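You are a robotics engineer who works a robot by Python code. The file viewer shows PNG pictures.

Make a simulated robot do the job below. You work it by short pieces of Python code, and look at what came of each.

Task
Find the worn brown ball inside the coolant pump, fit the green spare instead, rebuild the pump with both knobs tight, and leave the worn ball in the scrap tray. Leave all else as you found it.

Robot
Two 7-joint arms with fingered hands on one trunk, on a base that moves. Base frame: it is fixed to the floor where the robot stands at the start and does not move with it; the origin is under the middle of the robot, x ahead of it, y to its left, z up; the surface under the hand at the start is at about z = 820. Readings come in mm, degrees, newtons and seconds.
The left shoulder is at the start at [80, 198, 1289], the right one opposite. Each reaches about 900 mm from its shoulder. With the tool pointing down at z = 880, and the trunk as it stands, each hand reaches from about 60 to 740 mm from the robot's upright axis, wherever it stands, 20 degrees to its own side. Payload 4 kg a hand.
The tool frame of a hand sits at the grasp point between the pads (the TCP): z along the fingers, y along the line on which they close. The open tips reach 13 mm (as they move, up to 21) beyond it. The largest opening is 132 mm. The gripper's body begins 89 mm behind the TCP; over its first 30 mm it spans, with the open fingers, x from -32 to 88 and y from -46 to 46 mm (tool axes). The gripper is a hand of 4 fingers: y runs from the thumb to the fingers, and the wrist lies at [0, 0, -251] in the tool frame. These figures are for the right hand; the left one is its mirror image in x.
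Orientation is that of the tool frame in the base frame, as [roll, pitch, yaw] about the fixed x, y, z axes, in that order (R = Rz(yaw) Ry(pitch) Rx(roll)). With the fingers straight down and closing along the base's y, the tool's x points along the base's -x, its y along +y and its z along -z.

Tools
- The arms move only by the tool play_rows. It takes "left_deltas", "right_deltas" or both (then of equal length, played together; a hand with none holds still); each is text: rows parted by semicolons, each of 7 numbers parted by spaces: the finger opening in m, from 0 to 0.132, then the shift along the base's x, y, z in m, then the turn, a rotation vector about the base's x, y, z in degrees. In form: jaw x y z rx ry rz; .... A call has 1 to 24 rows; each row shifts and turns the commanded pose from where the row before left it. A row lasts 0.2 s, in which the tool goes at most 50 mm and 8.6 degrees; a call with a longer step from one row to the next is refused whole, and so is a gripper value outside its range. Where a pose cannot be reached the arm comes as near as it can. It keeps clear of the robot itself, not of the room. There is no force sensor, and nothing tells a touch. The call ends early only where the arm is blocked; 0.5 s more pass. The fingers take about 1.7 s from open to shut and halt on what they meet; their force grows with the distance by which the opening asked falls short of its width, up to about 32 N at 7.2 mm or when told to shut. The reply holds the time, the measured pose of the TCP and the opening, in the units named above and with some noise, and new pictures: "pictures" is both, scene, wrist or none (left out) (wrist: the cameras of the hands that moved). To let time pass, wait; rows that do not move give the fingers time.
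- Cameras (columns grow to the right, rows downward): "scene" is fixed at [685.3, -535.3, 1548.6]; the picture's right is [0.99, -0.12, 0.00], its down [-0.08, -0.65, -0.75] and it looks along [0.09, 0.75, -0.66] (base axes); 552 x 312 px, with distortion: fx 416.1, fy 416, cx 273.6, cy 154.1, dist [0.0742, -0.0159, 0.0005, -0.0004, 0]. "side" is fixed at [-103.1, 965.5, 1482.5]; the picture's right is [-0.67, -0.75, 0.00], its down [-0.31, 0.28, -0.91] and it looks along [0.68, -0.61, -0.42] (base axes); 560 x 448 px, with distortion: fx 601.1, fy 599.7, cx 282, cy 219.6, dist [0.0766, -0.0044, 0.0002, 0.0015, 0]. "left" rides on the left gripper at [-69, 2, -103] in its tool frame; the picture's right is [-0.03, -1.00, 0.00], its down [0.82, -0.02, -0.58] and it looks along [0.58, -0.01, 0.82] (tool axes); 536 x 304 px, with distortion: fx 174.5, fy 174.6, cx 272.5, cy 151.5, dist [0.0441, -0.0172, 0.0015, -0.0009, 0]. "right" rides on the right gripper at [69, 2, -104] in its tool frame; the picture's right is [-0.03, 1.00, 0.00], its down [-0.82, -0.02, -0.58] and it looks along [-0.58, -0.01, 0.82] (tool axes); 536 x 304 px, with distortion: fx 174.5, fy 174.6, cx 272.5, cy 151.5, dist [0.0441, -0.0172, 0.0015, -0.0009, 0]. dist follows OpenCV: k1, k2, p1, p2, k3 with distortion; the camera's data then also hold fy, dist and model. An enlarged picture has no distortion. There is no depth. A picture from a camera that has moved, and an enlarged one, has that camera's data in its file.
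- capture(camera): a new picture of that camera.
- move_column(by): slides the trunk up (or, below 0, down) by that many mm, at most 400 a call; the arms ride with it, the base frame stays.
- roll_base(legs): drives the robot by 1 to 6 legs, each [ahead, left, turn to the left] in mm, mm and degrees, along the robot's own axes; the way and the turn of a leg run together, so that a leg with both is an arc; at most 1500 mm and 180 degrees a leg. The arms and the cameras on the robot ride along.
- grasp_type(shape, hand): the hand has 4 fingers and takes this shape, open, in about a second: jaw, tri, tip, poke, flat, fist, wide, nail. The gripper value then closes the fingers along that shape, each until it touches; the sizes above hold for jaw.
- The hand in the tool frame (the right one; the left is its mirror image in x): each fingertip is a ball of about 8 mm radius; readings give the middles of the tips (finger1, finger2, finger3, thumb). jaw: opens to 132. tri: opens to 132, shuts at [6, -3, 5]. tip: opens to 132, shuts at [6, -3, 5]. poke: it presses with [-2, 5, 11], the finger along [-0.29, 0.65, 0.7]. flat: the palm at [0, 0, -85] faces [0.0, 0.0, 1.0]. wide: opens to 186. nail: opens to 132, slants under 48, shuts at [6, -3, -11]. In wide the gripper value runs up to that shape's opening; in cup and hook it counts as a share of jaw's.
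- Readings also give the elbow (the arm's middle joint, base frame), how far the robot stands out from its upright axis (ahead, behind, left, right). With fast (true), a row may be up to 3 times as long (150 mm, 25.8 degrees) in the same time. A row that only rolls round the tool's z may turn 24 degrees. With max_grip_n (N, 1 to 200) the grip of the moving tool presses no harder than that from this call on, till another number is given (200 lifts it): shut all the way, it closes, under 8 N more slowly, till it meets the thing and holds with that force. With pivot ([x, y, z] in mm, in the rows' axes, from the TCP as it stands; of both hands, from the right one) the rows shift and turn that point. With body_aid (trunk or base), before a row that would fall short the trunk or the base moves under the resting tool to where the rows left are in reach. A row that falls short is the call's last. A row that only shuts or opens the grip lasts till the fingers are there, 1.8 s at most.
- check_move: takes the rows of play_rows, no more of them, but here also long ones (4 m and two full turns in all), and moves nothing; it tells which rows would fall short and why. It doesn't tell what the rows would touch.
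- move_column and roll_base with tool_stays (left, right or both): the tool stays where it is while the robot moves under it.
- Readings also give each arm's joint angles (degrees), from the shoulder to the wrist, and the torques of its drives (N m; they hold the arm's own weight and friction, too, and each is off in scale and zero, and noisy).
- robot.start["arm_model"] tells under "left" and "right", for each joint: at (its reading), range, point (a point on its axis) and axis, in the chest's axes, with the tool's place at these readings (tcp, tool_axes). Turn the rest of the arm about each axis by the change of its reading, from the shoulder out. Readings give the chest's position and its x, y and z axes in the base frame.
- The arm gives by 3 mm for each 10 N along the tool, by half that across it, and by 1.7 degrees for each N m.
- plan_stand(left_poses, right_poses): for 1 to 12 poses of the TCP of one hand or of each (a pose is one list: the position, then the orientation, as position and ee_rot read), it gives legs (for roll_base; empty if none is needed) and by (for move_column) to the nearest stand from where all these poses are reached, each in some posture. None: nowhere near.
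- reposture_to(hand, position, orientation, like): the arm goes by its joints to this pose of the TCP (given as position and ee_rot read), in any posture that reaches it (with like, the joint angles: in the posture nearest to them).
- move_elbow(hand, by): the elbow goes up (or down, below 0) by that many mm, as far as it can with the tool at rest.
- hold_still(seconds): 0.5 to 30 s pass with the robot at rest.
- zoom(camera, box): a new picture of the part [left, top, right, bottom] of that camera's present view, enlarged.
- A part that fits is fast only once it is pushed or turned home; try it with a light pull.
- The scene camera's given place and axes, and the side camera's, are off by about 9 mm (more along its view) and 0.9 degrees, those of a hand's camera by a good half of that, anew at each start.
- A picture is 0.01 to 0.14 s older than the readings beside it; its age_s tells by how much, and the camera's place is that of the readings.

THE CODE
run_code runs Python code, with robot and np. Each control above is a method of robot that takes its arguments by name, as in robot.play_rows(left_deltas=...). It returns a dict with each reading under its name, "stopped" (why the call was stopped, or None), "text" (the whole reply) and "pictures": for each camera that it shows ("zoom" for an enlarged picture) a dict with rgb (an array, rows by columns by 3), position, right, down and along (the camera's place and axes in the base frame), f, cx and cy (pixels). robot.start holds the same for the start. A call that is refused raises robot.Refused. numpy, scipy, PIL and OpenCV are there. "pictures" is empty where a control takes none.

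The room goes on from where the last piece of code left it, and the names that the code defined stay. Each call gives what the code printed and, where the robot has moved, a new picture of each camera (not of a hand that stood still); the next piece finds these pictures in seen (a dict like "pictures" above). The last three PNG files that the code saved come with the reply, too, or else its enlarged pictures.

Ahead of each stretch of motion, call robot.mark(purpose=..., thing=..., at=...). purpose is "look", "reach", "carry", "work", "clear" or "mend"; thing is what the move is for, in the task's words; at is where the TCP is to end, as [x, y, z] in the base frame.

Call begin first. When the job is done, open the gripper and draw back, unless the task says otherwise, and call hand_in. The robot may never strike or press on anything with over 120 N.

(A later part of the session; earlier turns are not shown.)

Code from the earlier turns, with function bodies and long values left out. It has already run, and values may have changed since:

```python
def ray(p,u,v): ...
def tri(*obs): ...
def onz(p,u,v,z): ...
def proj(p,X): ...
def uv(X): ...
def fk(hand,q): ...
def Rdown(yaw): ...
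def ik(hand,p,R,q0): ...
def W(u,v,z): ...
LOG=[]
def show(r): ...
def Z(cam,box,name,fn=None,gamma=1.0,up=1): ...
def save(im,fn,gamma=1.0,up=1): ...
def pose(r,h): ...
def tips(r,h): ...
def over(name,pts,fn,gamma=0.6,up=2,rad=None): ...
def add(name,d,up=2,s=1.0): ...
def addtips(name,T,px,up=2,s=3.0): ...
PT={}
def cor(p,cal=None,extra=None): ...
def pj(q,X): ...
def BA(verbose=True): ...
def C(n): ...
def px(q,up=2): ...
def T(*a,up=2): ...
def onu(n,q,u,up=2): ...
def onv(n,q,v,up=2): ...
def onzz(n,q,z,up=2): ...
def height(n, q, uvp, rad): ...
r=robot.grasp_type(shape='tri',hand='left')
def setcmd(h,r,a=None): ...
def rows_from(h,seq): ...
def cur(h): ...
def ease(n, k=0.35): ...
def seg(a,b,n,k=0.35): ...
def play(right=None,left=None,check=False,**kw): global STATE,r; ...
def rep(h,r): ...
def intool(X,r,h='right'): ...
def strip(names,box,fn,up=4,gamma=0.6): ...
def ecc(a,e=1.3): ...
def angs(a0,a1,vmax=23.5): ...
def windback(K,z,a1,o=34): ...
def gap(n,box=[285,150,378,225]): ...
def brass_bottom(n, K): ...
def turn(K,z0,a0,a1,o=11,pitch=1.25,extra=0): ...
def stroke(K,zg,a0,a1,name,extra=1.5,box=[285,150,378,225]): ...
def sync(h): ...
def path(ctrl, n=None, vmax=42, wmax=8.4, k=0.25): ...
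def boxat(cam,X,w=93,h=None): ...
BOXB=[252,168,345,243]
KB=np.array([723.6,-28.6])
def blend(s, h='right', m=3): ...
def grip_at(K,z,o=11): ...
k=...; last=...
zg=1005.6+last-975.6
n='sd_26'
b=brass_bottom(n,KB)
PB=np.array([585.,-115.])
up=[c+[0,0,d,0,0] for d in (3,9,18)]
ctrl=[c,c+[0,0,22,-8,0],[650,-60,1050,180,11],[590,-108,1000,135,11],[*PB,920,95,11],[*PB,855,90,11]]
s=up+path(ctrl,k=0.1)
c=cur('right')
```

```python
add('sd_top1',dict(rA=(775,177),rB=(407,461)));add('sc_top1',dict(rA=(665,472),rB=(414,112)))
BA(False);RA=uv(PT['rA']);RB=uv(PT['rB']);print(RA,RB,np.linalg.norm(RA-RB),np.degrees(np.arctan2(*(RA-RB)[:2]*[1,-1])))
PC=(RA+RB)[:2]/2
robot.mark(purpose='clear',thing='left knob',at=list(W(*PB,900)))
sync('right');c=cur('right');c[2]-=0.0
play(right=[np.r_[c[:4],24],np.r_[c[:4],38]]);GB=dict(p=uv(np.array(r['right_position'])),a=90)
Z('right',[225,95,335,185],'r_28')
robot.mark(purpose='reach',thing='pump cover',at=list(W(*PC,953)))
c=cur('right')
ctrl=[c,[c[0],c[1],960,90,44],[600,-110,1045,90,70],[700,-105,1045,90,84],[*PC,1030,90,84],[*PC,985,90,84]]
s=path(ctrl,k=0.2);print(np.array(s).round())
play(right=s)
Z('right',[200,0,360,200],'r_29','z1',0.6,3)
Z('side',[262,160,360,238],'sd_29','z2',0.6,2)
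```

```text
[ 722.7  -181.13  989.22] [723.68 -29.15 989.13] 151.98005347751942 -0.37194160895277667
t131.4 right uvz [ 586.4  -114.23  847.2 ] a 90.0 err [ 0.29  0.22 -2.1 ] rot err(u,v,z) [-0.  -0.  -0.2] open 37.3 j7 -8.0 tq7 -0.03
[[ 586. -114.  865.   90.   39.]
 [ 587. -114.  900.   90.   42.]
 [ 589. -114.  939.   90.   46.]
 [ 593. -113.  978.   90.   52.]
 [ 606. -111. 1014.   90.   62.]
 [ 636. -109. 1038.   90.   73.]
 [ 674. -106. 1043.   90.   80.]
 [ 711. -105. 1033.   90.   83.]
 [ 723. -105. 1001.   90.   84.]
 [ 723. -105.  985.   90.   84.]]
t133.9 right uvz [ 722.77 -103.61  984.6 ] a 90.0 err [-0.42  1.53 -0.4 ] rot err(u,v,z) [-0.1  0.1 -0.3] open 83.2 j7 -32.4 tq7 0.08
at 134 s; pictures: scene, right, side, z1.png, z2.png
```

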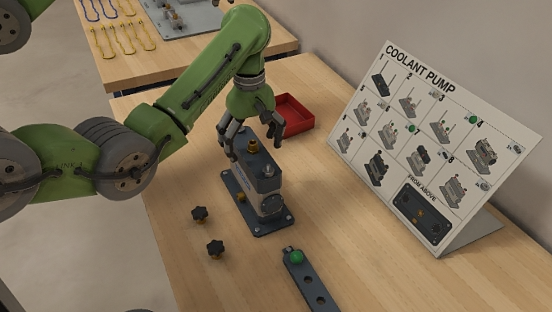

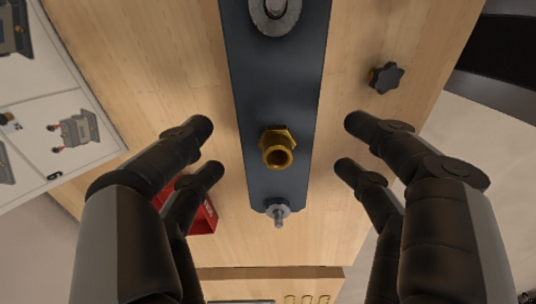

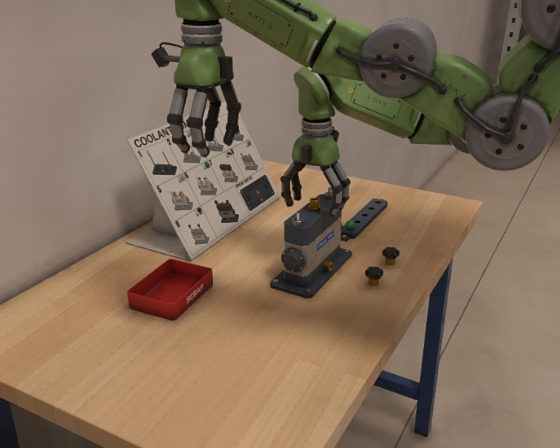

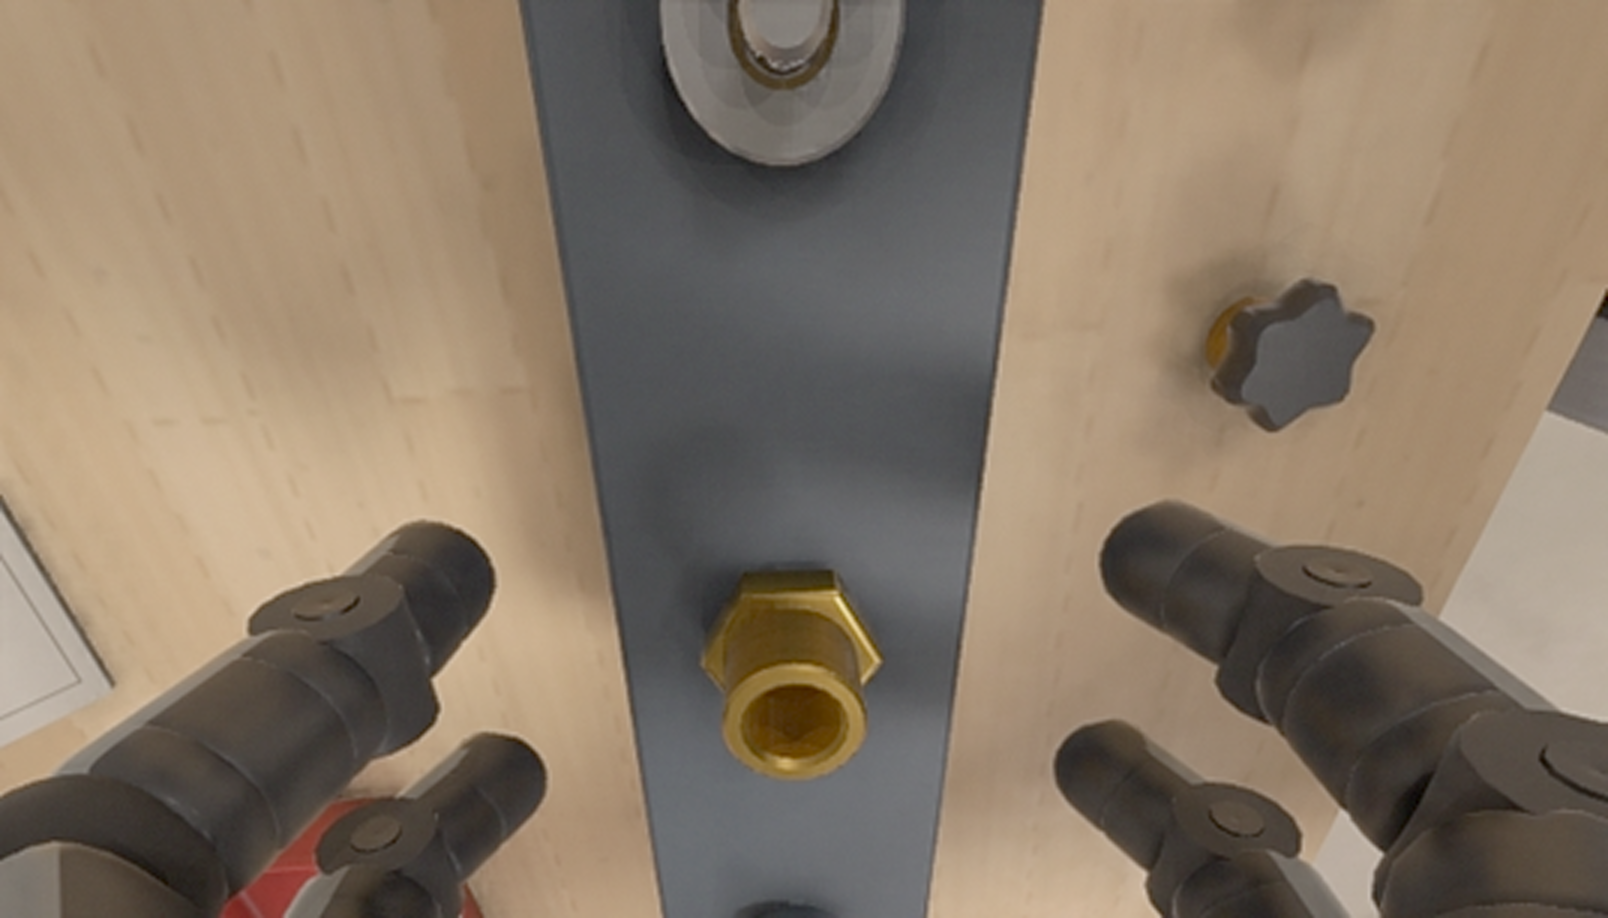

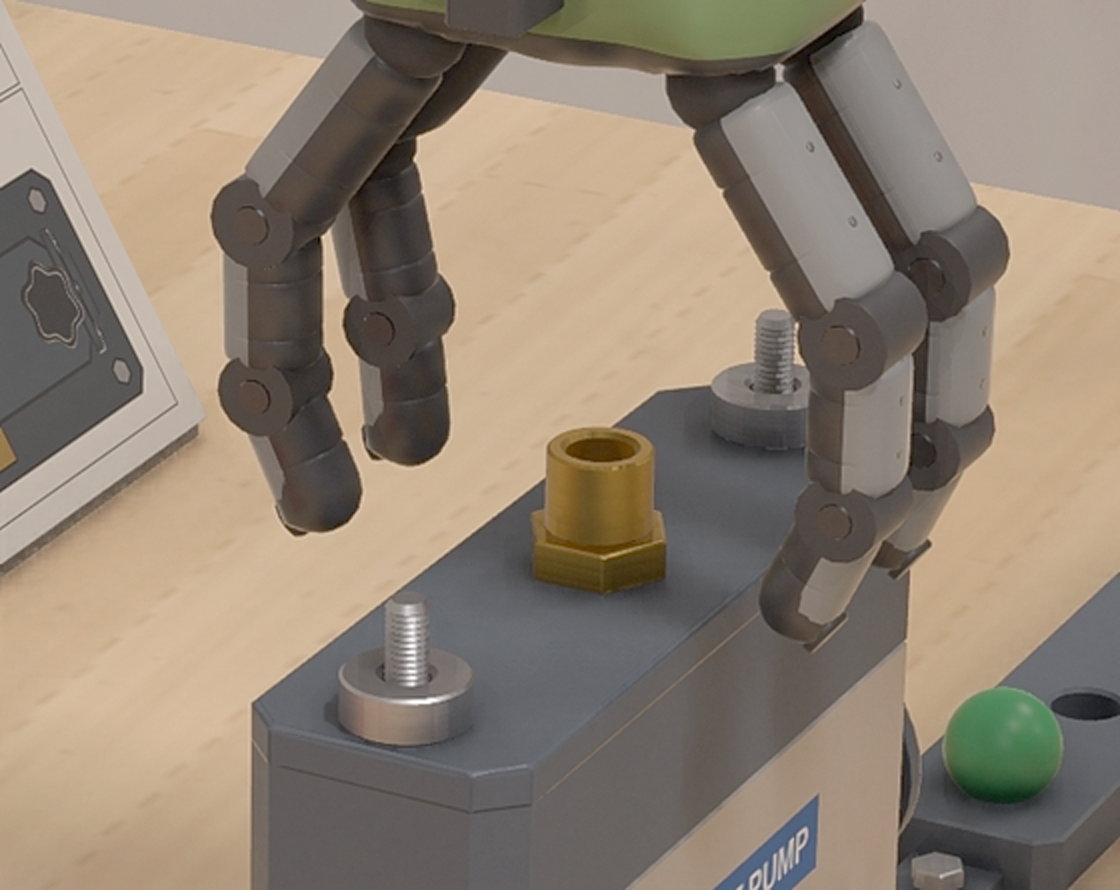

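```python
add('r_29',dict(out=(794,719)),up=3);BA(False);print(uv(PT['out']),intool(PT['out'],r))
sync('right');c=cur('right')
s=seg(c,[723.1,-105.0,952,90.2,70],4)+[np.array([723.1,-105.0,952,90.2,44])]
play(right=s,max_grip_n=200);print(r['right_fingertips'],r['right_joint torques'])
GC=dict(p=uv(np.array(r['right_position'])),r=r)
BSD=[258,150,368,238];BSC=[200,100,320,168]
Z('right',[200,0,360,304],'r_30','z1',0.6,3)
robot.mark(purpose='carry',thing='pump cover: lift off the rods',at=list(W(723,-105,1040)))
c=cur('right');play(right=[c+[0,0,d,0,0] for d in (2,5,9)]);print(r['right_fingertips'],r['right_joint torques'])
Z('side',[262,172,360,250],'sd_31','z2',0.6,2)
Z('scene',[205,125,305,198],'sc_31','z3',0.6,2)
```

```text
[ 722.92 -105.31  989.43] [ 1.71 -0.15 -4.83]
t136.0 right uvz [ 721.94 -108.4   948.4 ] a 90.2 err [-1.16 -3.4  -3.6 ] rot err(u,v,z) [-0.2  0.1  0.1] open 46.3 j7 -28.3 tq7 0.04
[[17.2, 28.7, 4.5], [-18.3, 29.2, 4.0], [-18.5, -28.5, 3.1], [18.0, -29.1, 3.8]] [-0.54, 12.54, 11.18, 6.2, 0.31, 0.32, 0.04]
t137.1 right uvz [ 721.73 -108.12  956.  ] a 90.2 err [-1.37 -3.12 -5.  ] rot err(u,v,z) [-0.2  0.2 -0. ] open 45.1 j7 -30.0 tq7 0.03
[[17.0, 29.8, 5.1], [-17.3, 29.2, 4.9], [-18.4, -30.5, 4.8], [17.7, -30.9, 5.1]] [-1.41, 15.8, 14.0, 8.4, 0.72, 0.48, 0.03]
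at 137 s; pictures: scene, right, side, z1.png, z2.png, z3.png
```

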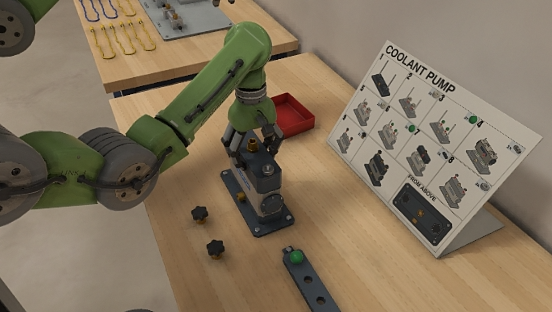

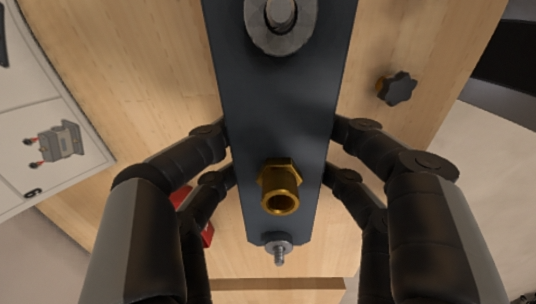

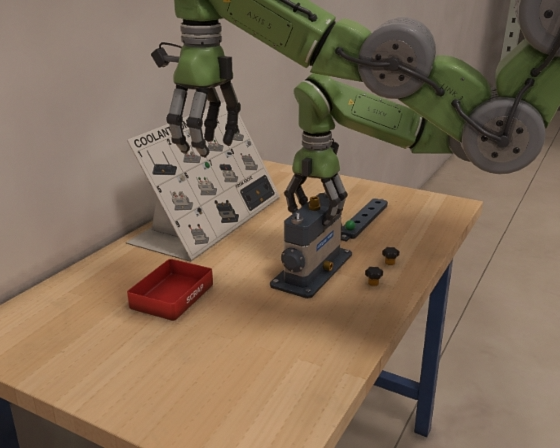

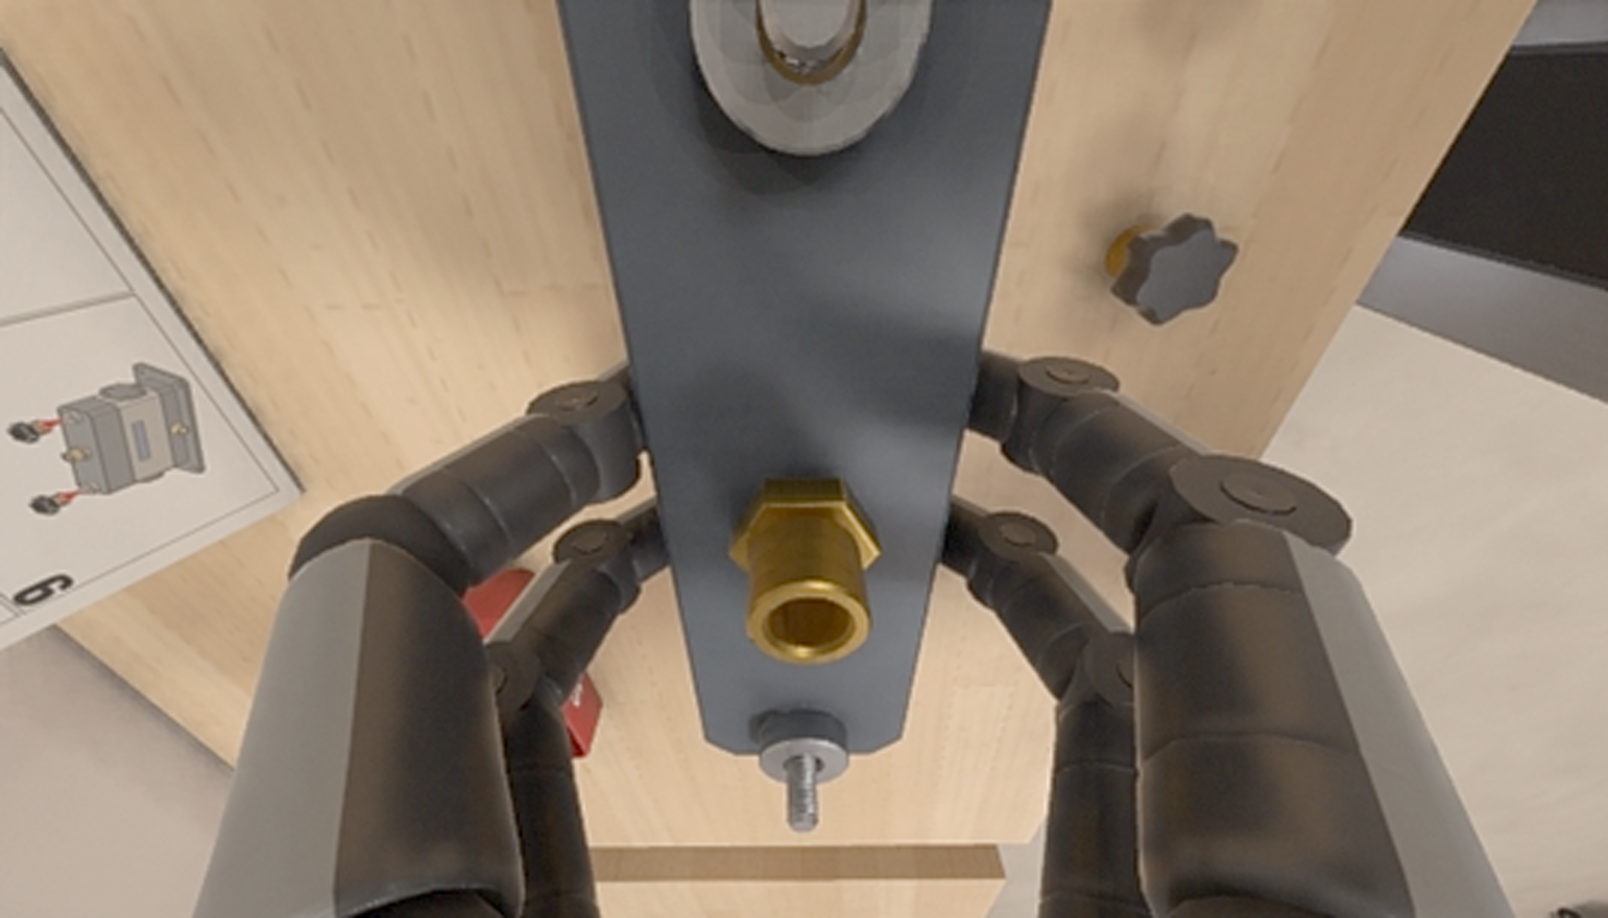

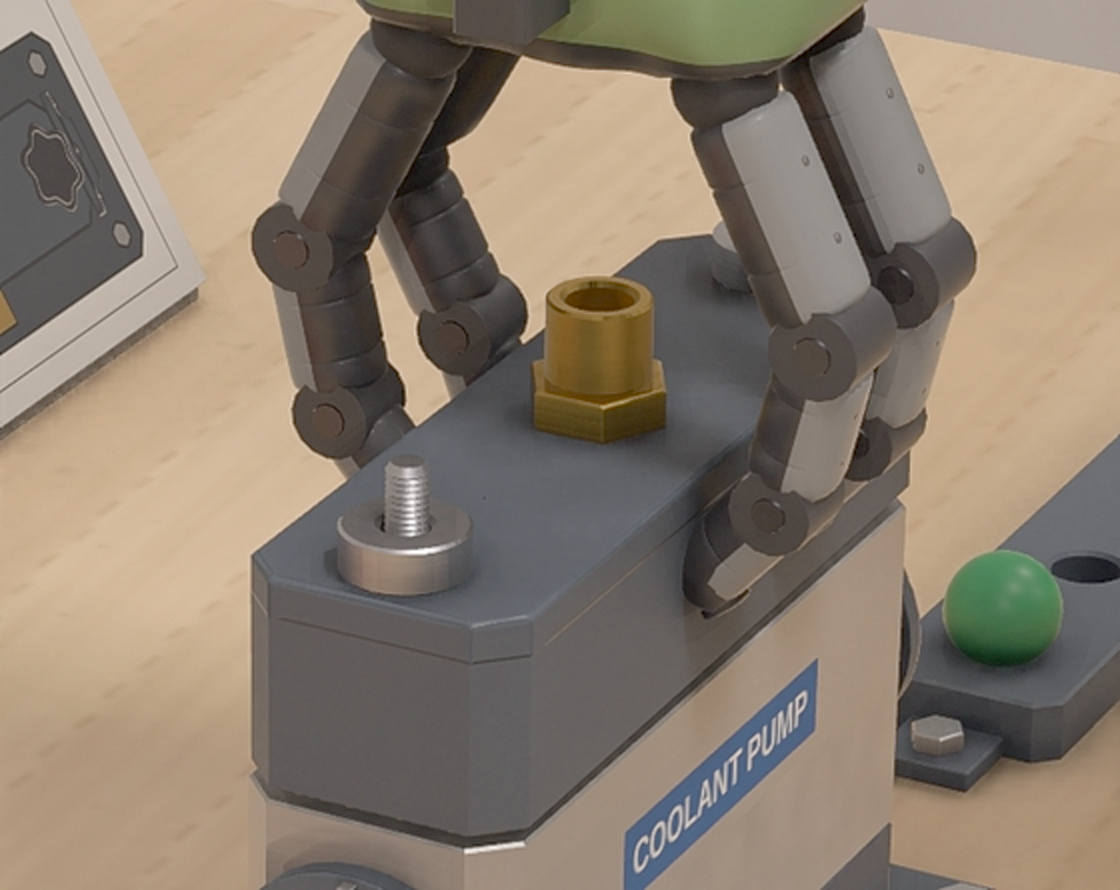

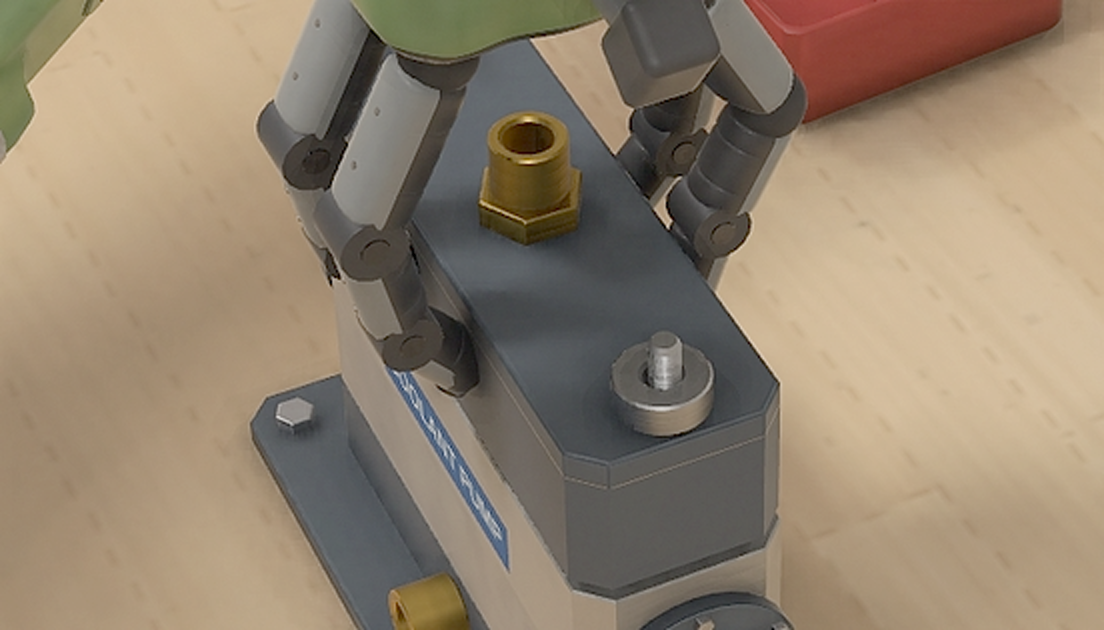

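```python
Z('right',[200,0,360,304],'r_31','z1',0.6,3)
for l in LOG[-4:]: print(l[2]['chest position'],l[2]['chest axes'][0],l[2]['right_joint angles'])
def onzt(n,q,z,up): return onzz(n,q,z,up)
print('width',onzz('r_29',(612,560),965.2,3),onzz('r_29',(975,560),965.2,3))
print('outlet now',T(('sd_31',(600,298)),('sc_31',(528,138))),'before',T(('sd_top1',(600,312)),('sc_top1',(532,279))))
```

```text
[246.5, -31.8, 1408.6] [0.9424, 0.3346, -0.0021] [-34.2, -9.5, 19.4, 89.5, 137.0, 123.5, -8.0]
[246.1, -30.6, 1413.9] [0.9424, 0.3346, -0.0024] [-25.7, 8.9, 36.7, 66.4, 121.1, 146.4, -32.4]
[246.5, -31.4, 1407.1] [0.9424, 0.3345, -0.0027] [-25.5, 10.3, 29.9, 68.7, 125.8, 140.1, -28.3]
[247.5, -30.2, 1407.8] [0.9423, 0.3347, -0.0036] [-25.4, 9.8, 31.5, 68.5, 124.1, 142.2, -30.0]
width [ 749.98 -119.37  965.2 ] [ 693.86 -117.42  965.2 ]
outlet now (array([ 722.63, -103.9 ,  992.62]), [0.1, 0.1]) before (array([ 723.08, -104.92,  989.38]), [0.1, 0.1])
at 137 s; pictures: z1.png
```

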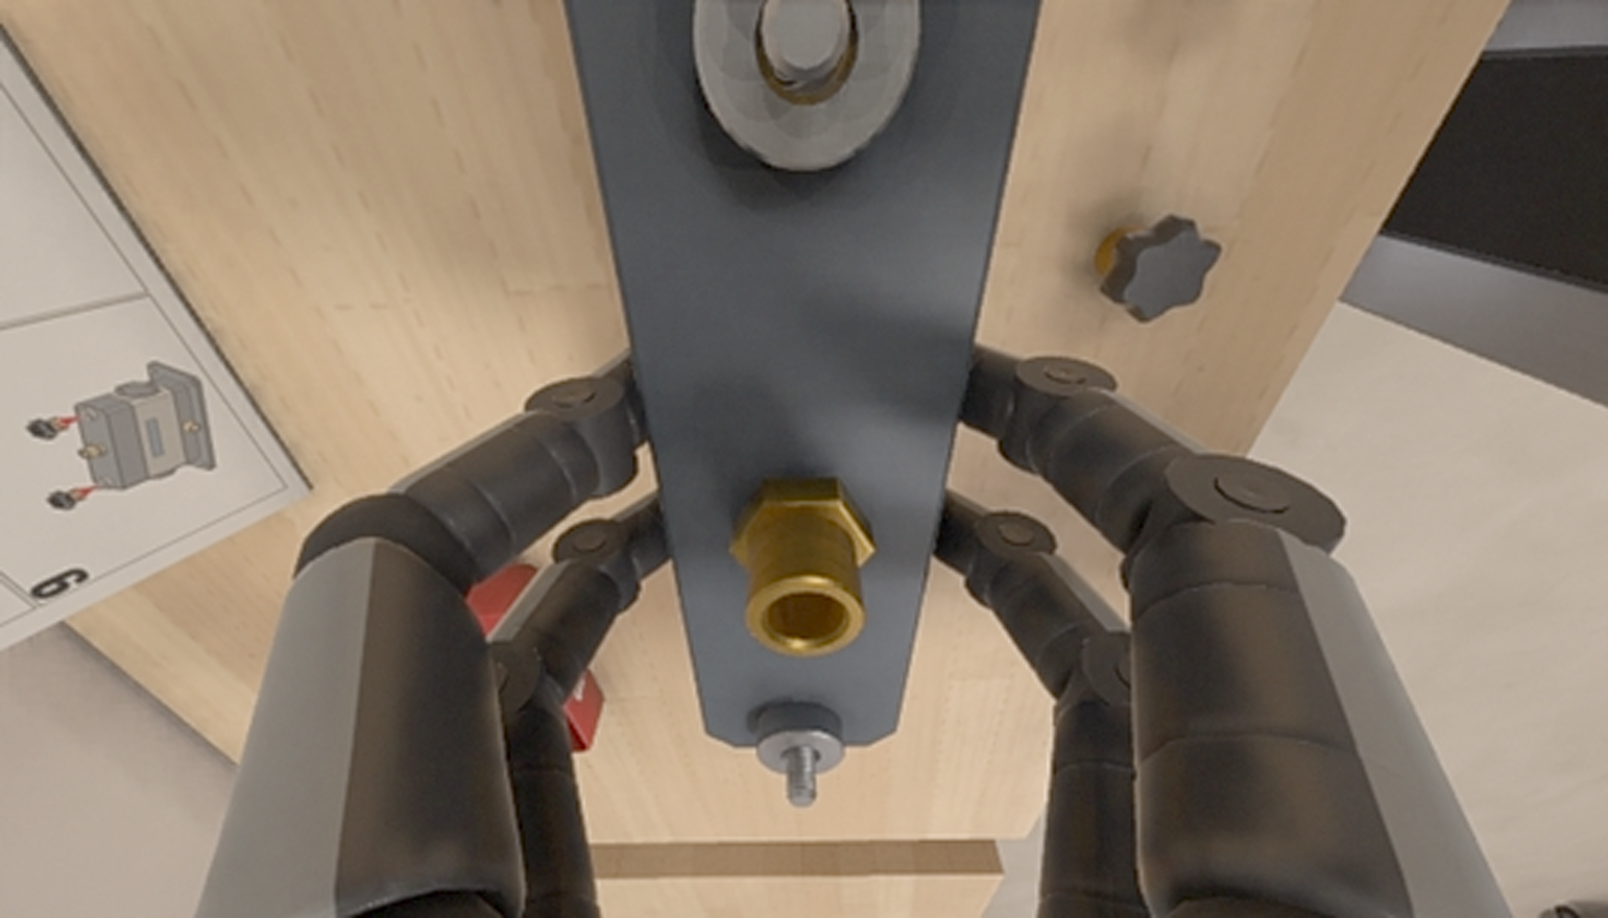

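```python
c=cur('right');c[4]=36
play(right=[c]+[c+[0,0,d,0,0] for d in (3,7,10)]);print(r['right_fingertips'],r['right_joint torques'])
Z('right',[200,0,360,304],'r_32','z1',0.6,3)
Z('side',[262,172,360,250],'sd_32','z2',0.6,2)
Z('scene',[205,125,305,198],'sc_32','z3',0.6,2)
```

```text
t138.6 right uvz [ 721.83 -109.32  967.1 ] a 90.2 err [-1.27 -4.32 -3.9 ] rot err(u,v,z) [-0.2  0.2  0.1] open 44.1 j7 -32.0 tq7 0.0
[[18.3, 28.9, 5.0], [-17.5, 28.8, 5.0], [-18.0, -29.0, 5.2], [19.4, -28.6, 5.1]] [-2.03, 14.88, 14.43, 8.43, 0.91, 0.9, 0.0]
at 139 s; pictures: scene, right, side, z1.png, z2.png, z3.png
```

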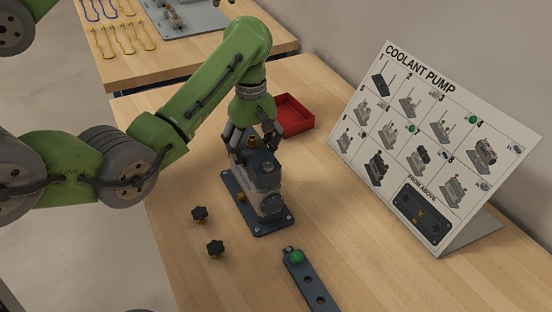

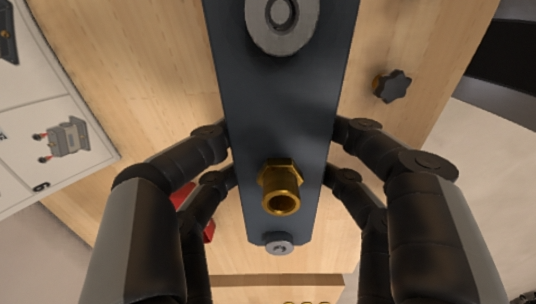

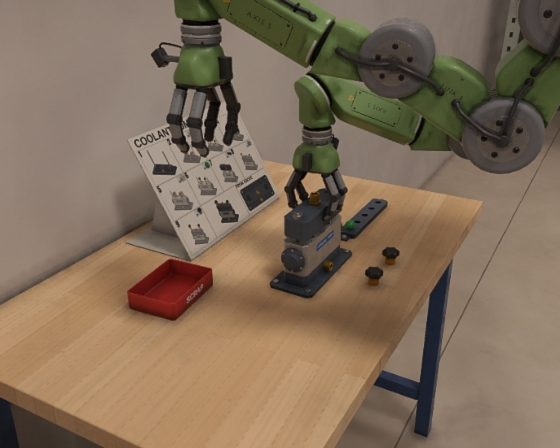

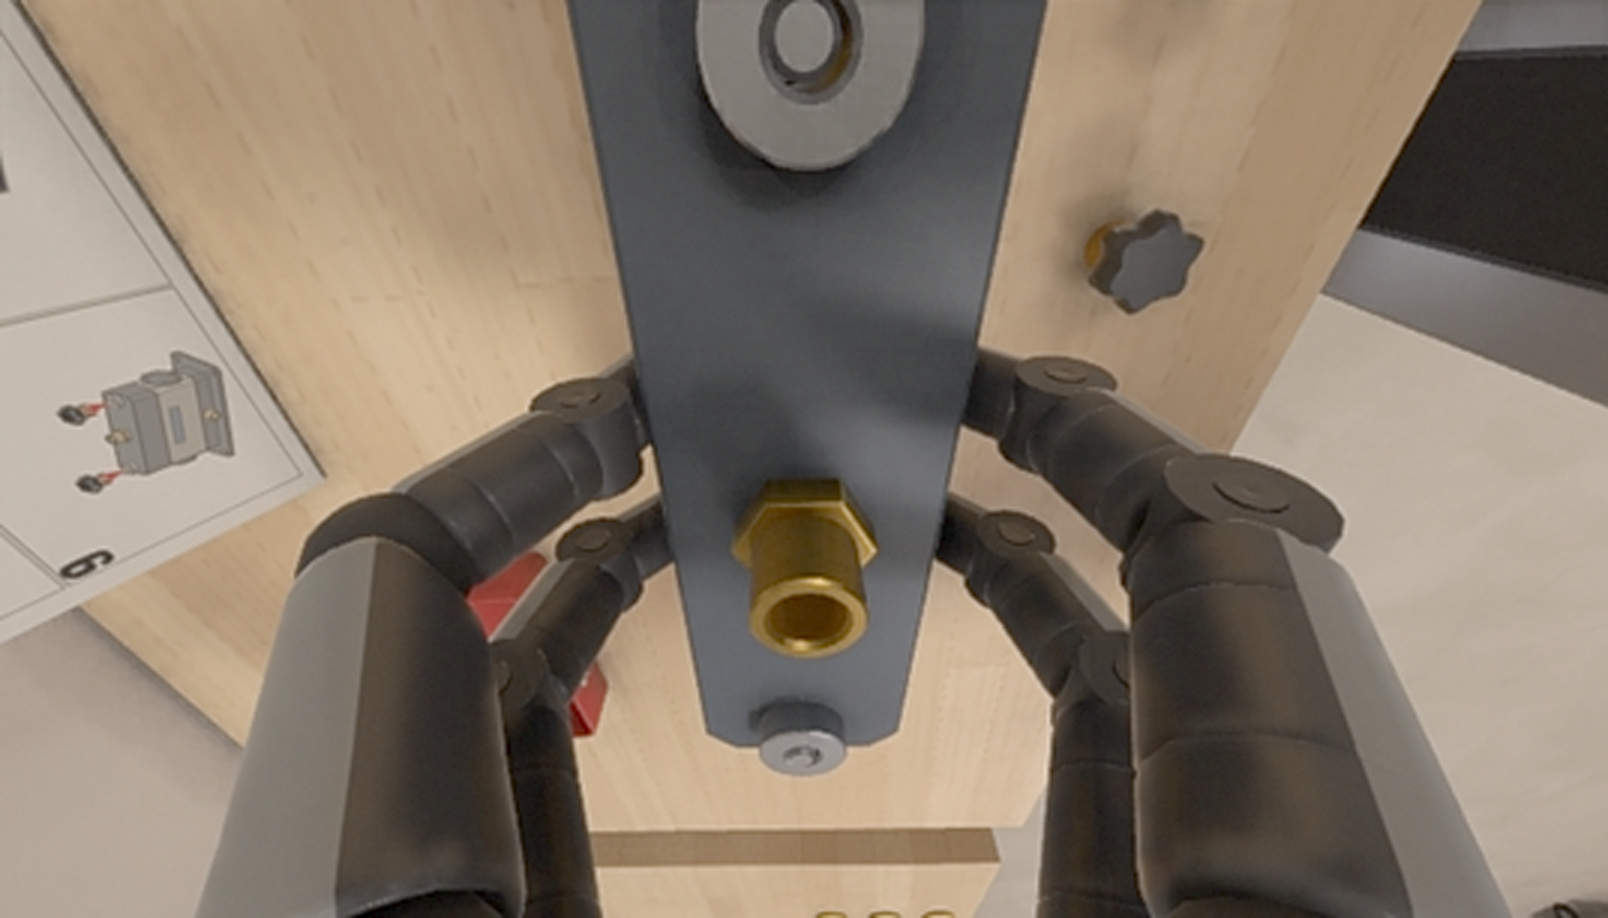

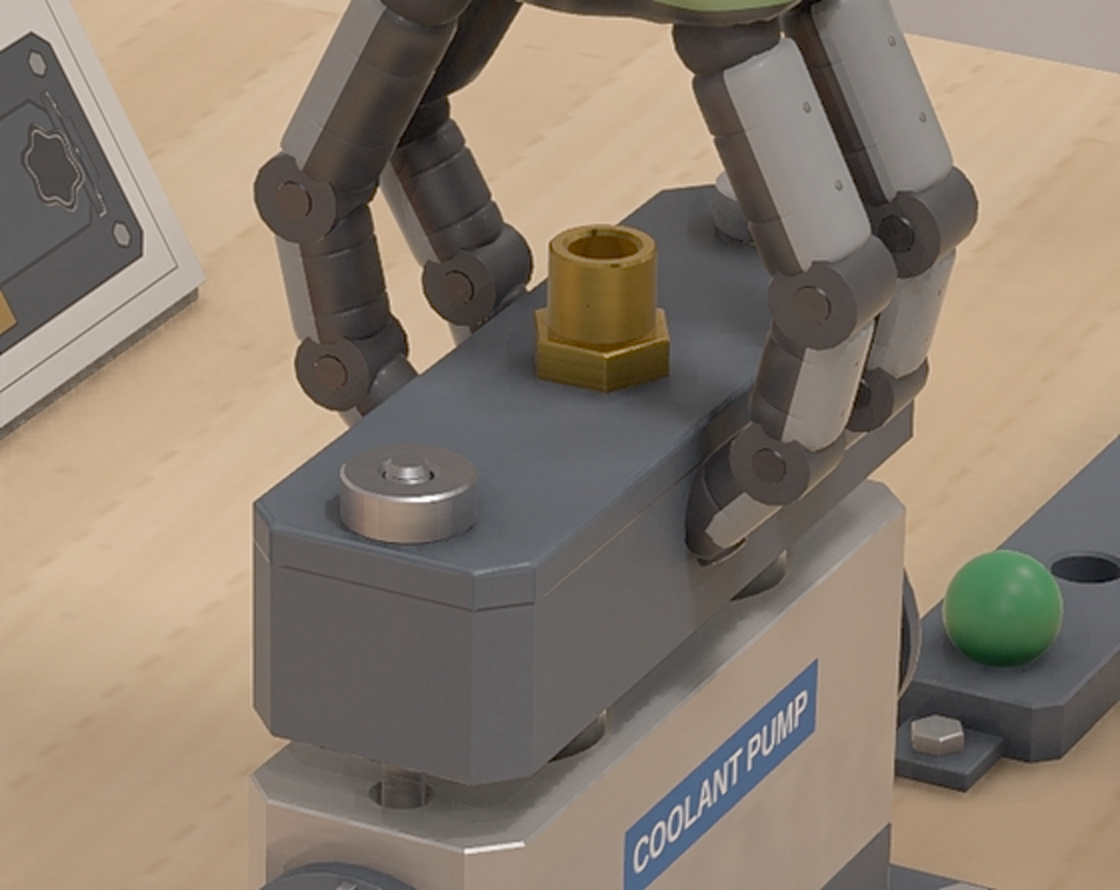

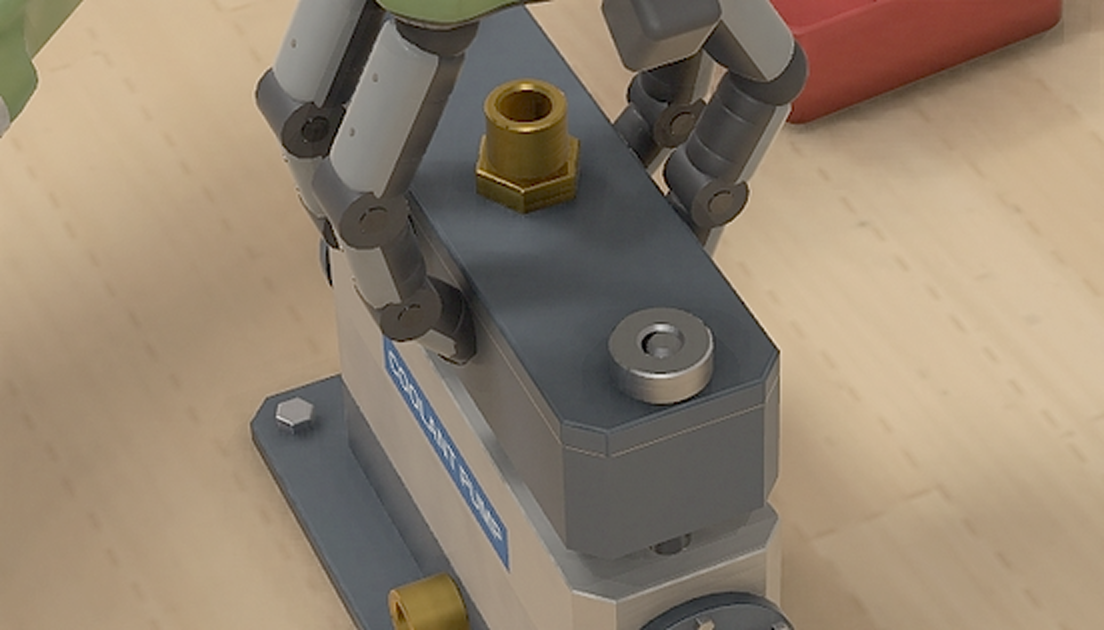

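```python
REFC={'d13':r}
sync('right');c=cur('right')
play(right=seg(c,c+[0.6,0.6,46,0,0],7));print(r['right_fingertips'],r['right_joint torques']);REFC['d59']=r
Z('right',[200,0,360,304],'r_33','z1',0.6,3)
Z('side',[262,160,360,238],'sd_33','z2',0.6,2)
Z('scene',[200,112,310,185],'sc_33','z3',0.6,2)
```

```text
t140.6 right uvz [ 722.06 -107.17 1014.9 ] a 90.2 err [-0.38  1.55  1.8 ] rot err(u,v,z) [-0.4  0.3 -0. ] open 44.1 j7 -40.3 tq7 0.05
[[18.3, 28.9, 5.0], [-17.5, 28.8, 5.0], [-18.0, -29.0, 5.2], [19.4, -28.9, 4.7]] [-1.92, 16.14, 14.9, 8.78, 0.97, 0.48, 0.05]
at 141 s; pictures: scene, right, side, z1.png, z2.png, z3.png
```

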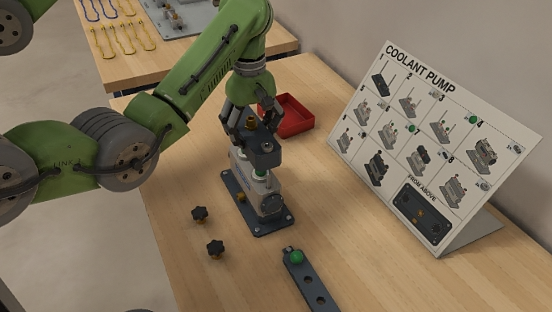

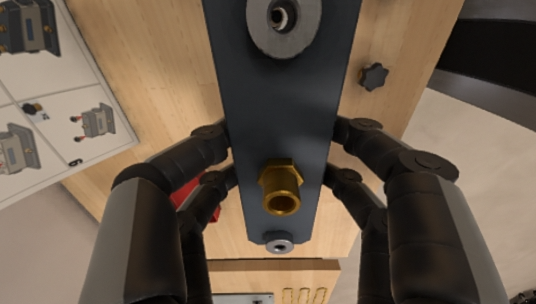

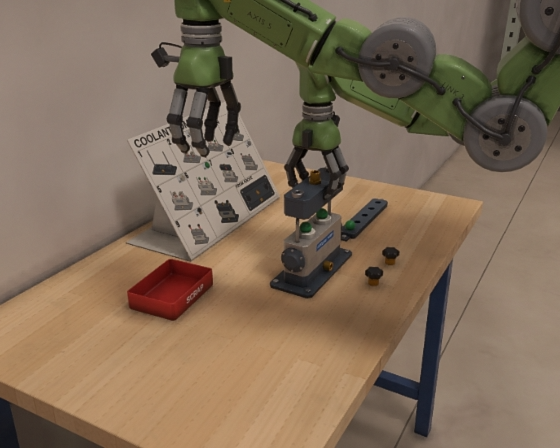

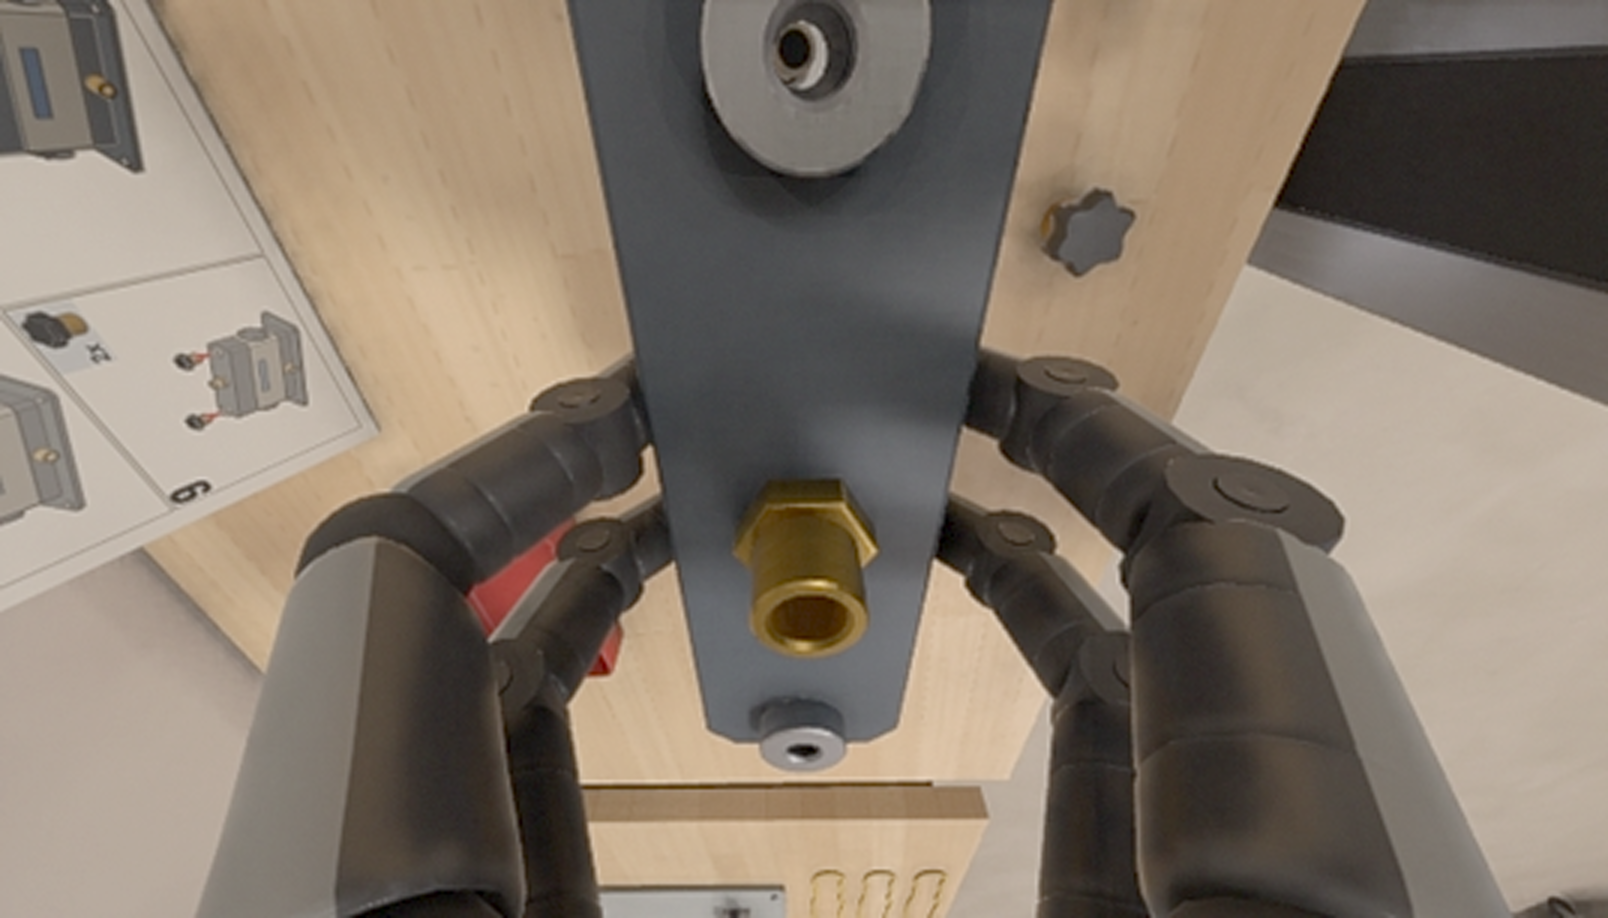

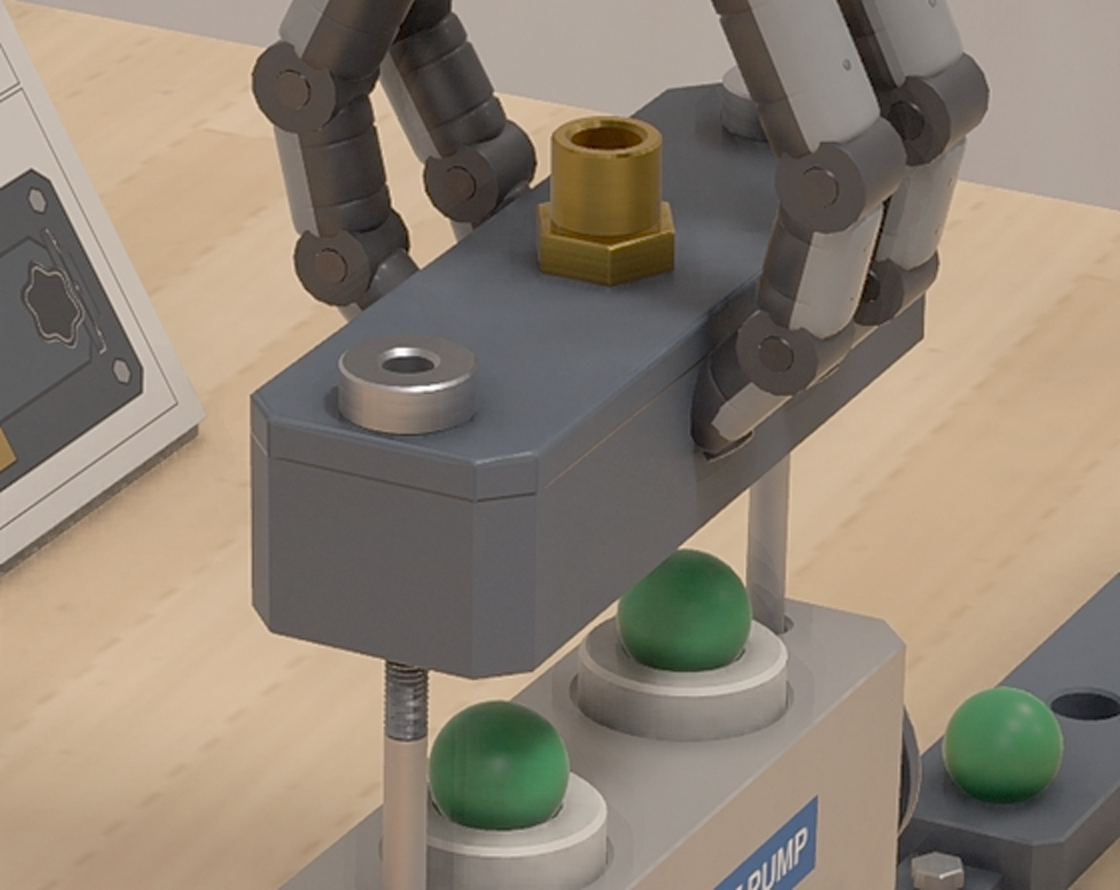

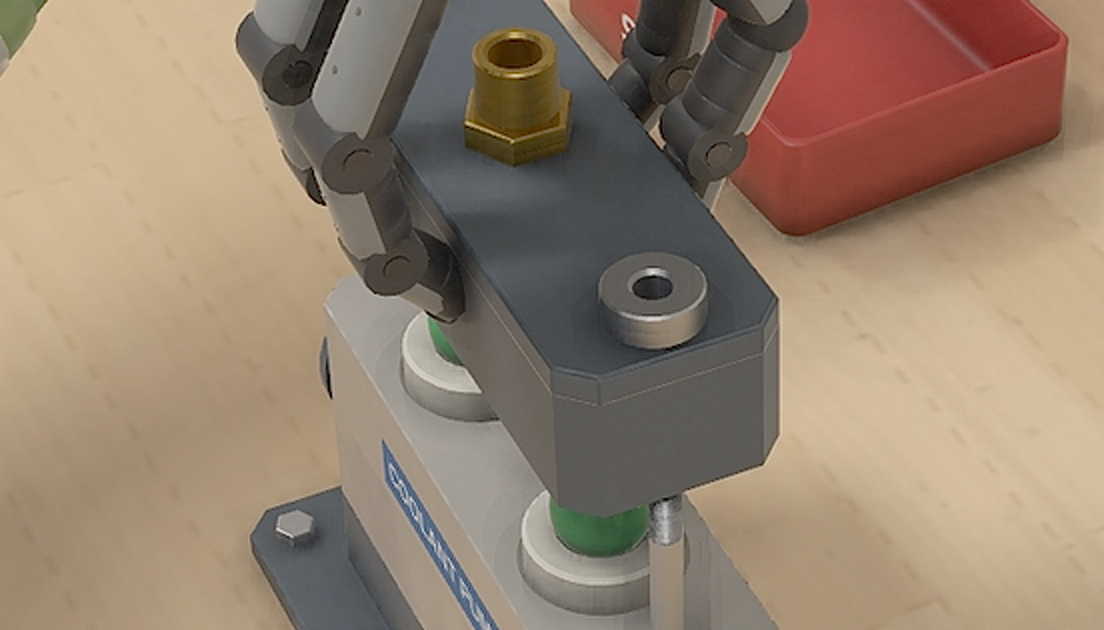

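```python
print('outlet at d59',T(('sd_33',(607,136)),('sc_33',(514,53))),'at d13',T(('sd_32',(602,246)),('sc_32',(525,104))))
PCV=np.array([575.,-378.])
robot.mark(purpose='carry',thing='pump cover to the bench',at=list(W(*PCV,848)))
sync('right');c=cur('right')
up=[c+[0,0,d,0,0] for d in (3,9)];c=up[-1]
ctrl=[c,c+[0,0,16,0,0],[680,-150,1042,90.2,36],[590,-320,1010,90.2,36],[*PCV,930,90.2,36],[*PCV,858,90.2,36]]
s=up+path(ctrl,vmax=30,k=0.3);print(len(s));print(np.array(s).round()[:14])
play(right=s)
print(r['right_joint torques'])
Z('right',[200,0,360,304],'r_34','z1',0.6,3)
Z('side',[262,160,360,238],'sd_34','z2',0.6,2)
Z('scene',[205,130,305,200],'sc_34','z3',0.6,2)
```

```text
outlet at d59 (array([ 722.11, -102.43, 1051.73]), [0.0, 0.0]) at d13 (array([ 722.38, -103.57, 1003.16]), [0.1, 0.1])
20
[[ 722. -107. 1018.   90.   36.]
 [ 722. -107. 1024.   90.   36.]
 [ 721. -109. 1030.   90.   36.]
 [ 713. -117. 1036.   90.   36.]
 [ 702. -131. 1039.   90.   36.]
 [ 688. -149. 1038.   90.   36.]
 [ 672. -173. 1035.   90.   36.]
 [ 657. -198. 1032.   90.   36.]
 [ 643. -223. 1027.   90.   36.]
 [ 629. -248. 1020.   90.   36.]
 [ 617. -273. 1011.   90.   36.]
 [ 605. -297. 1000.   90.   36.]
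 [ 595. -321.  986.   90.   36.]
 [ 587. -341.  967.   90.   36.]]
t145.2 right uvz [ 575.62 -377.68  859.4 ] a 90.2 err [0.62 0.32 1.4 ] rot err(u,v,z) [-0.1  0.1 -0. ] open 44.1 j7 -55.4 tq7 0.04
[-0.42, 4.91, 10.41, 8.56, 0.03, -0.11, 0.04]
at 145 s; pictures: scene, right, side, z1.png, z2.png, z3.png
```

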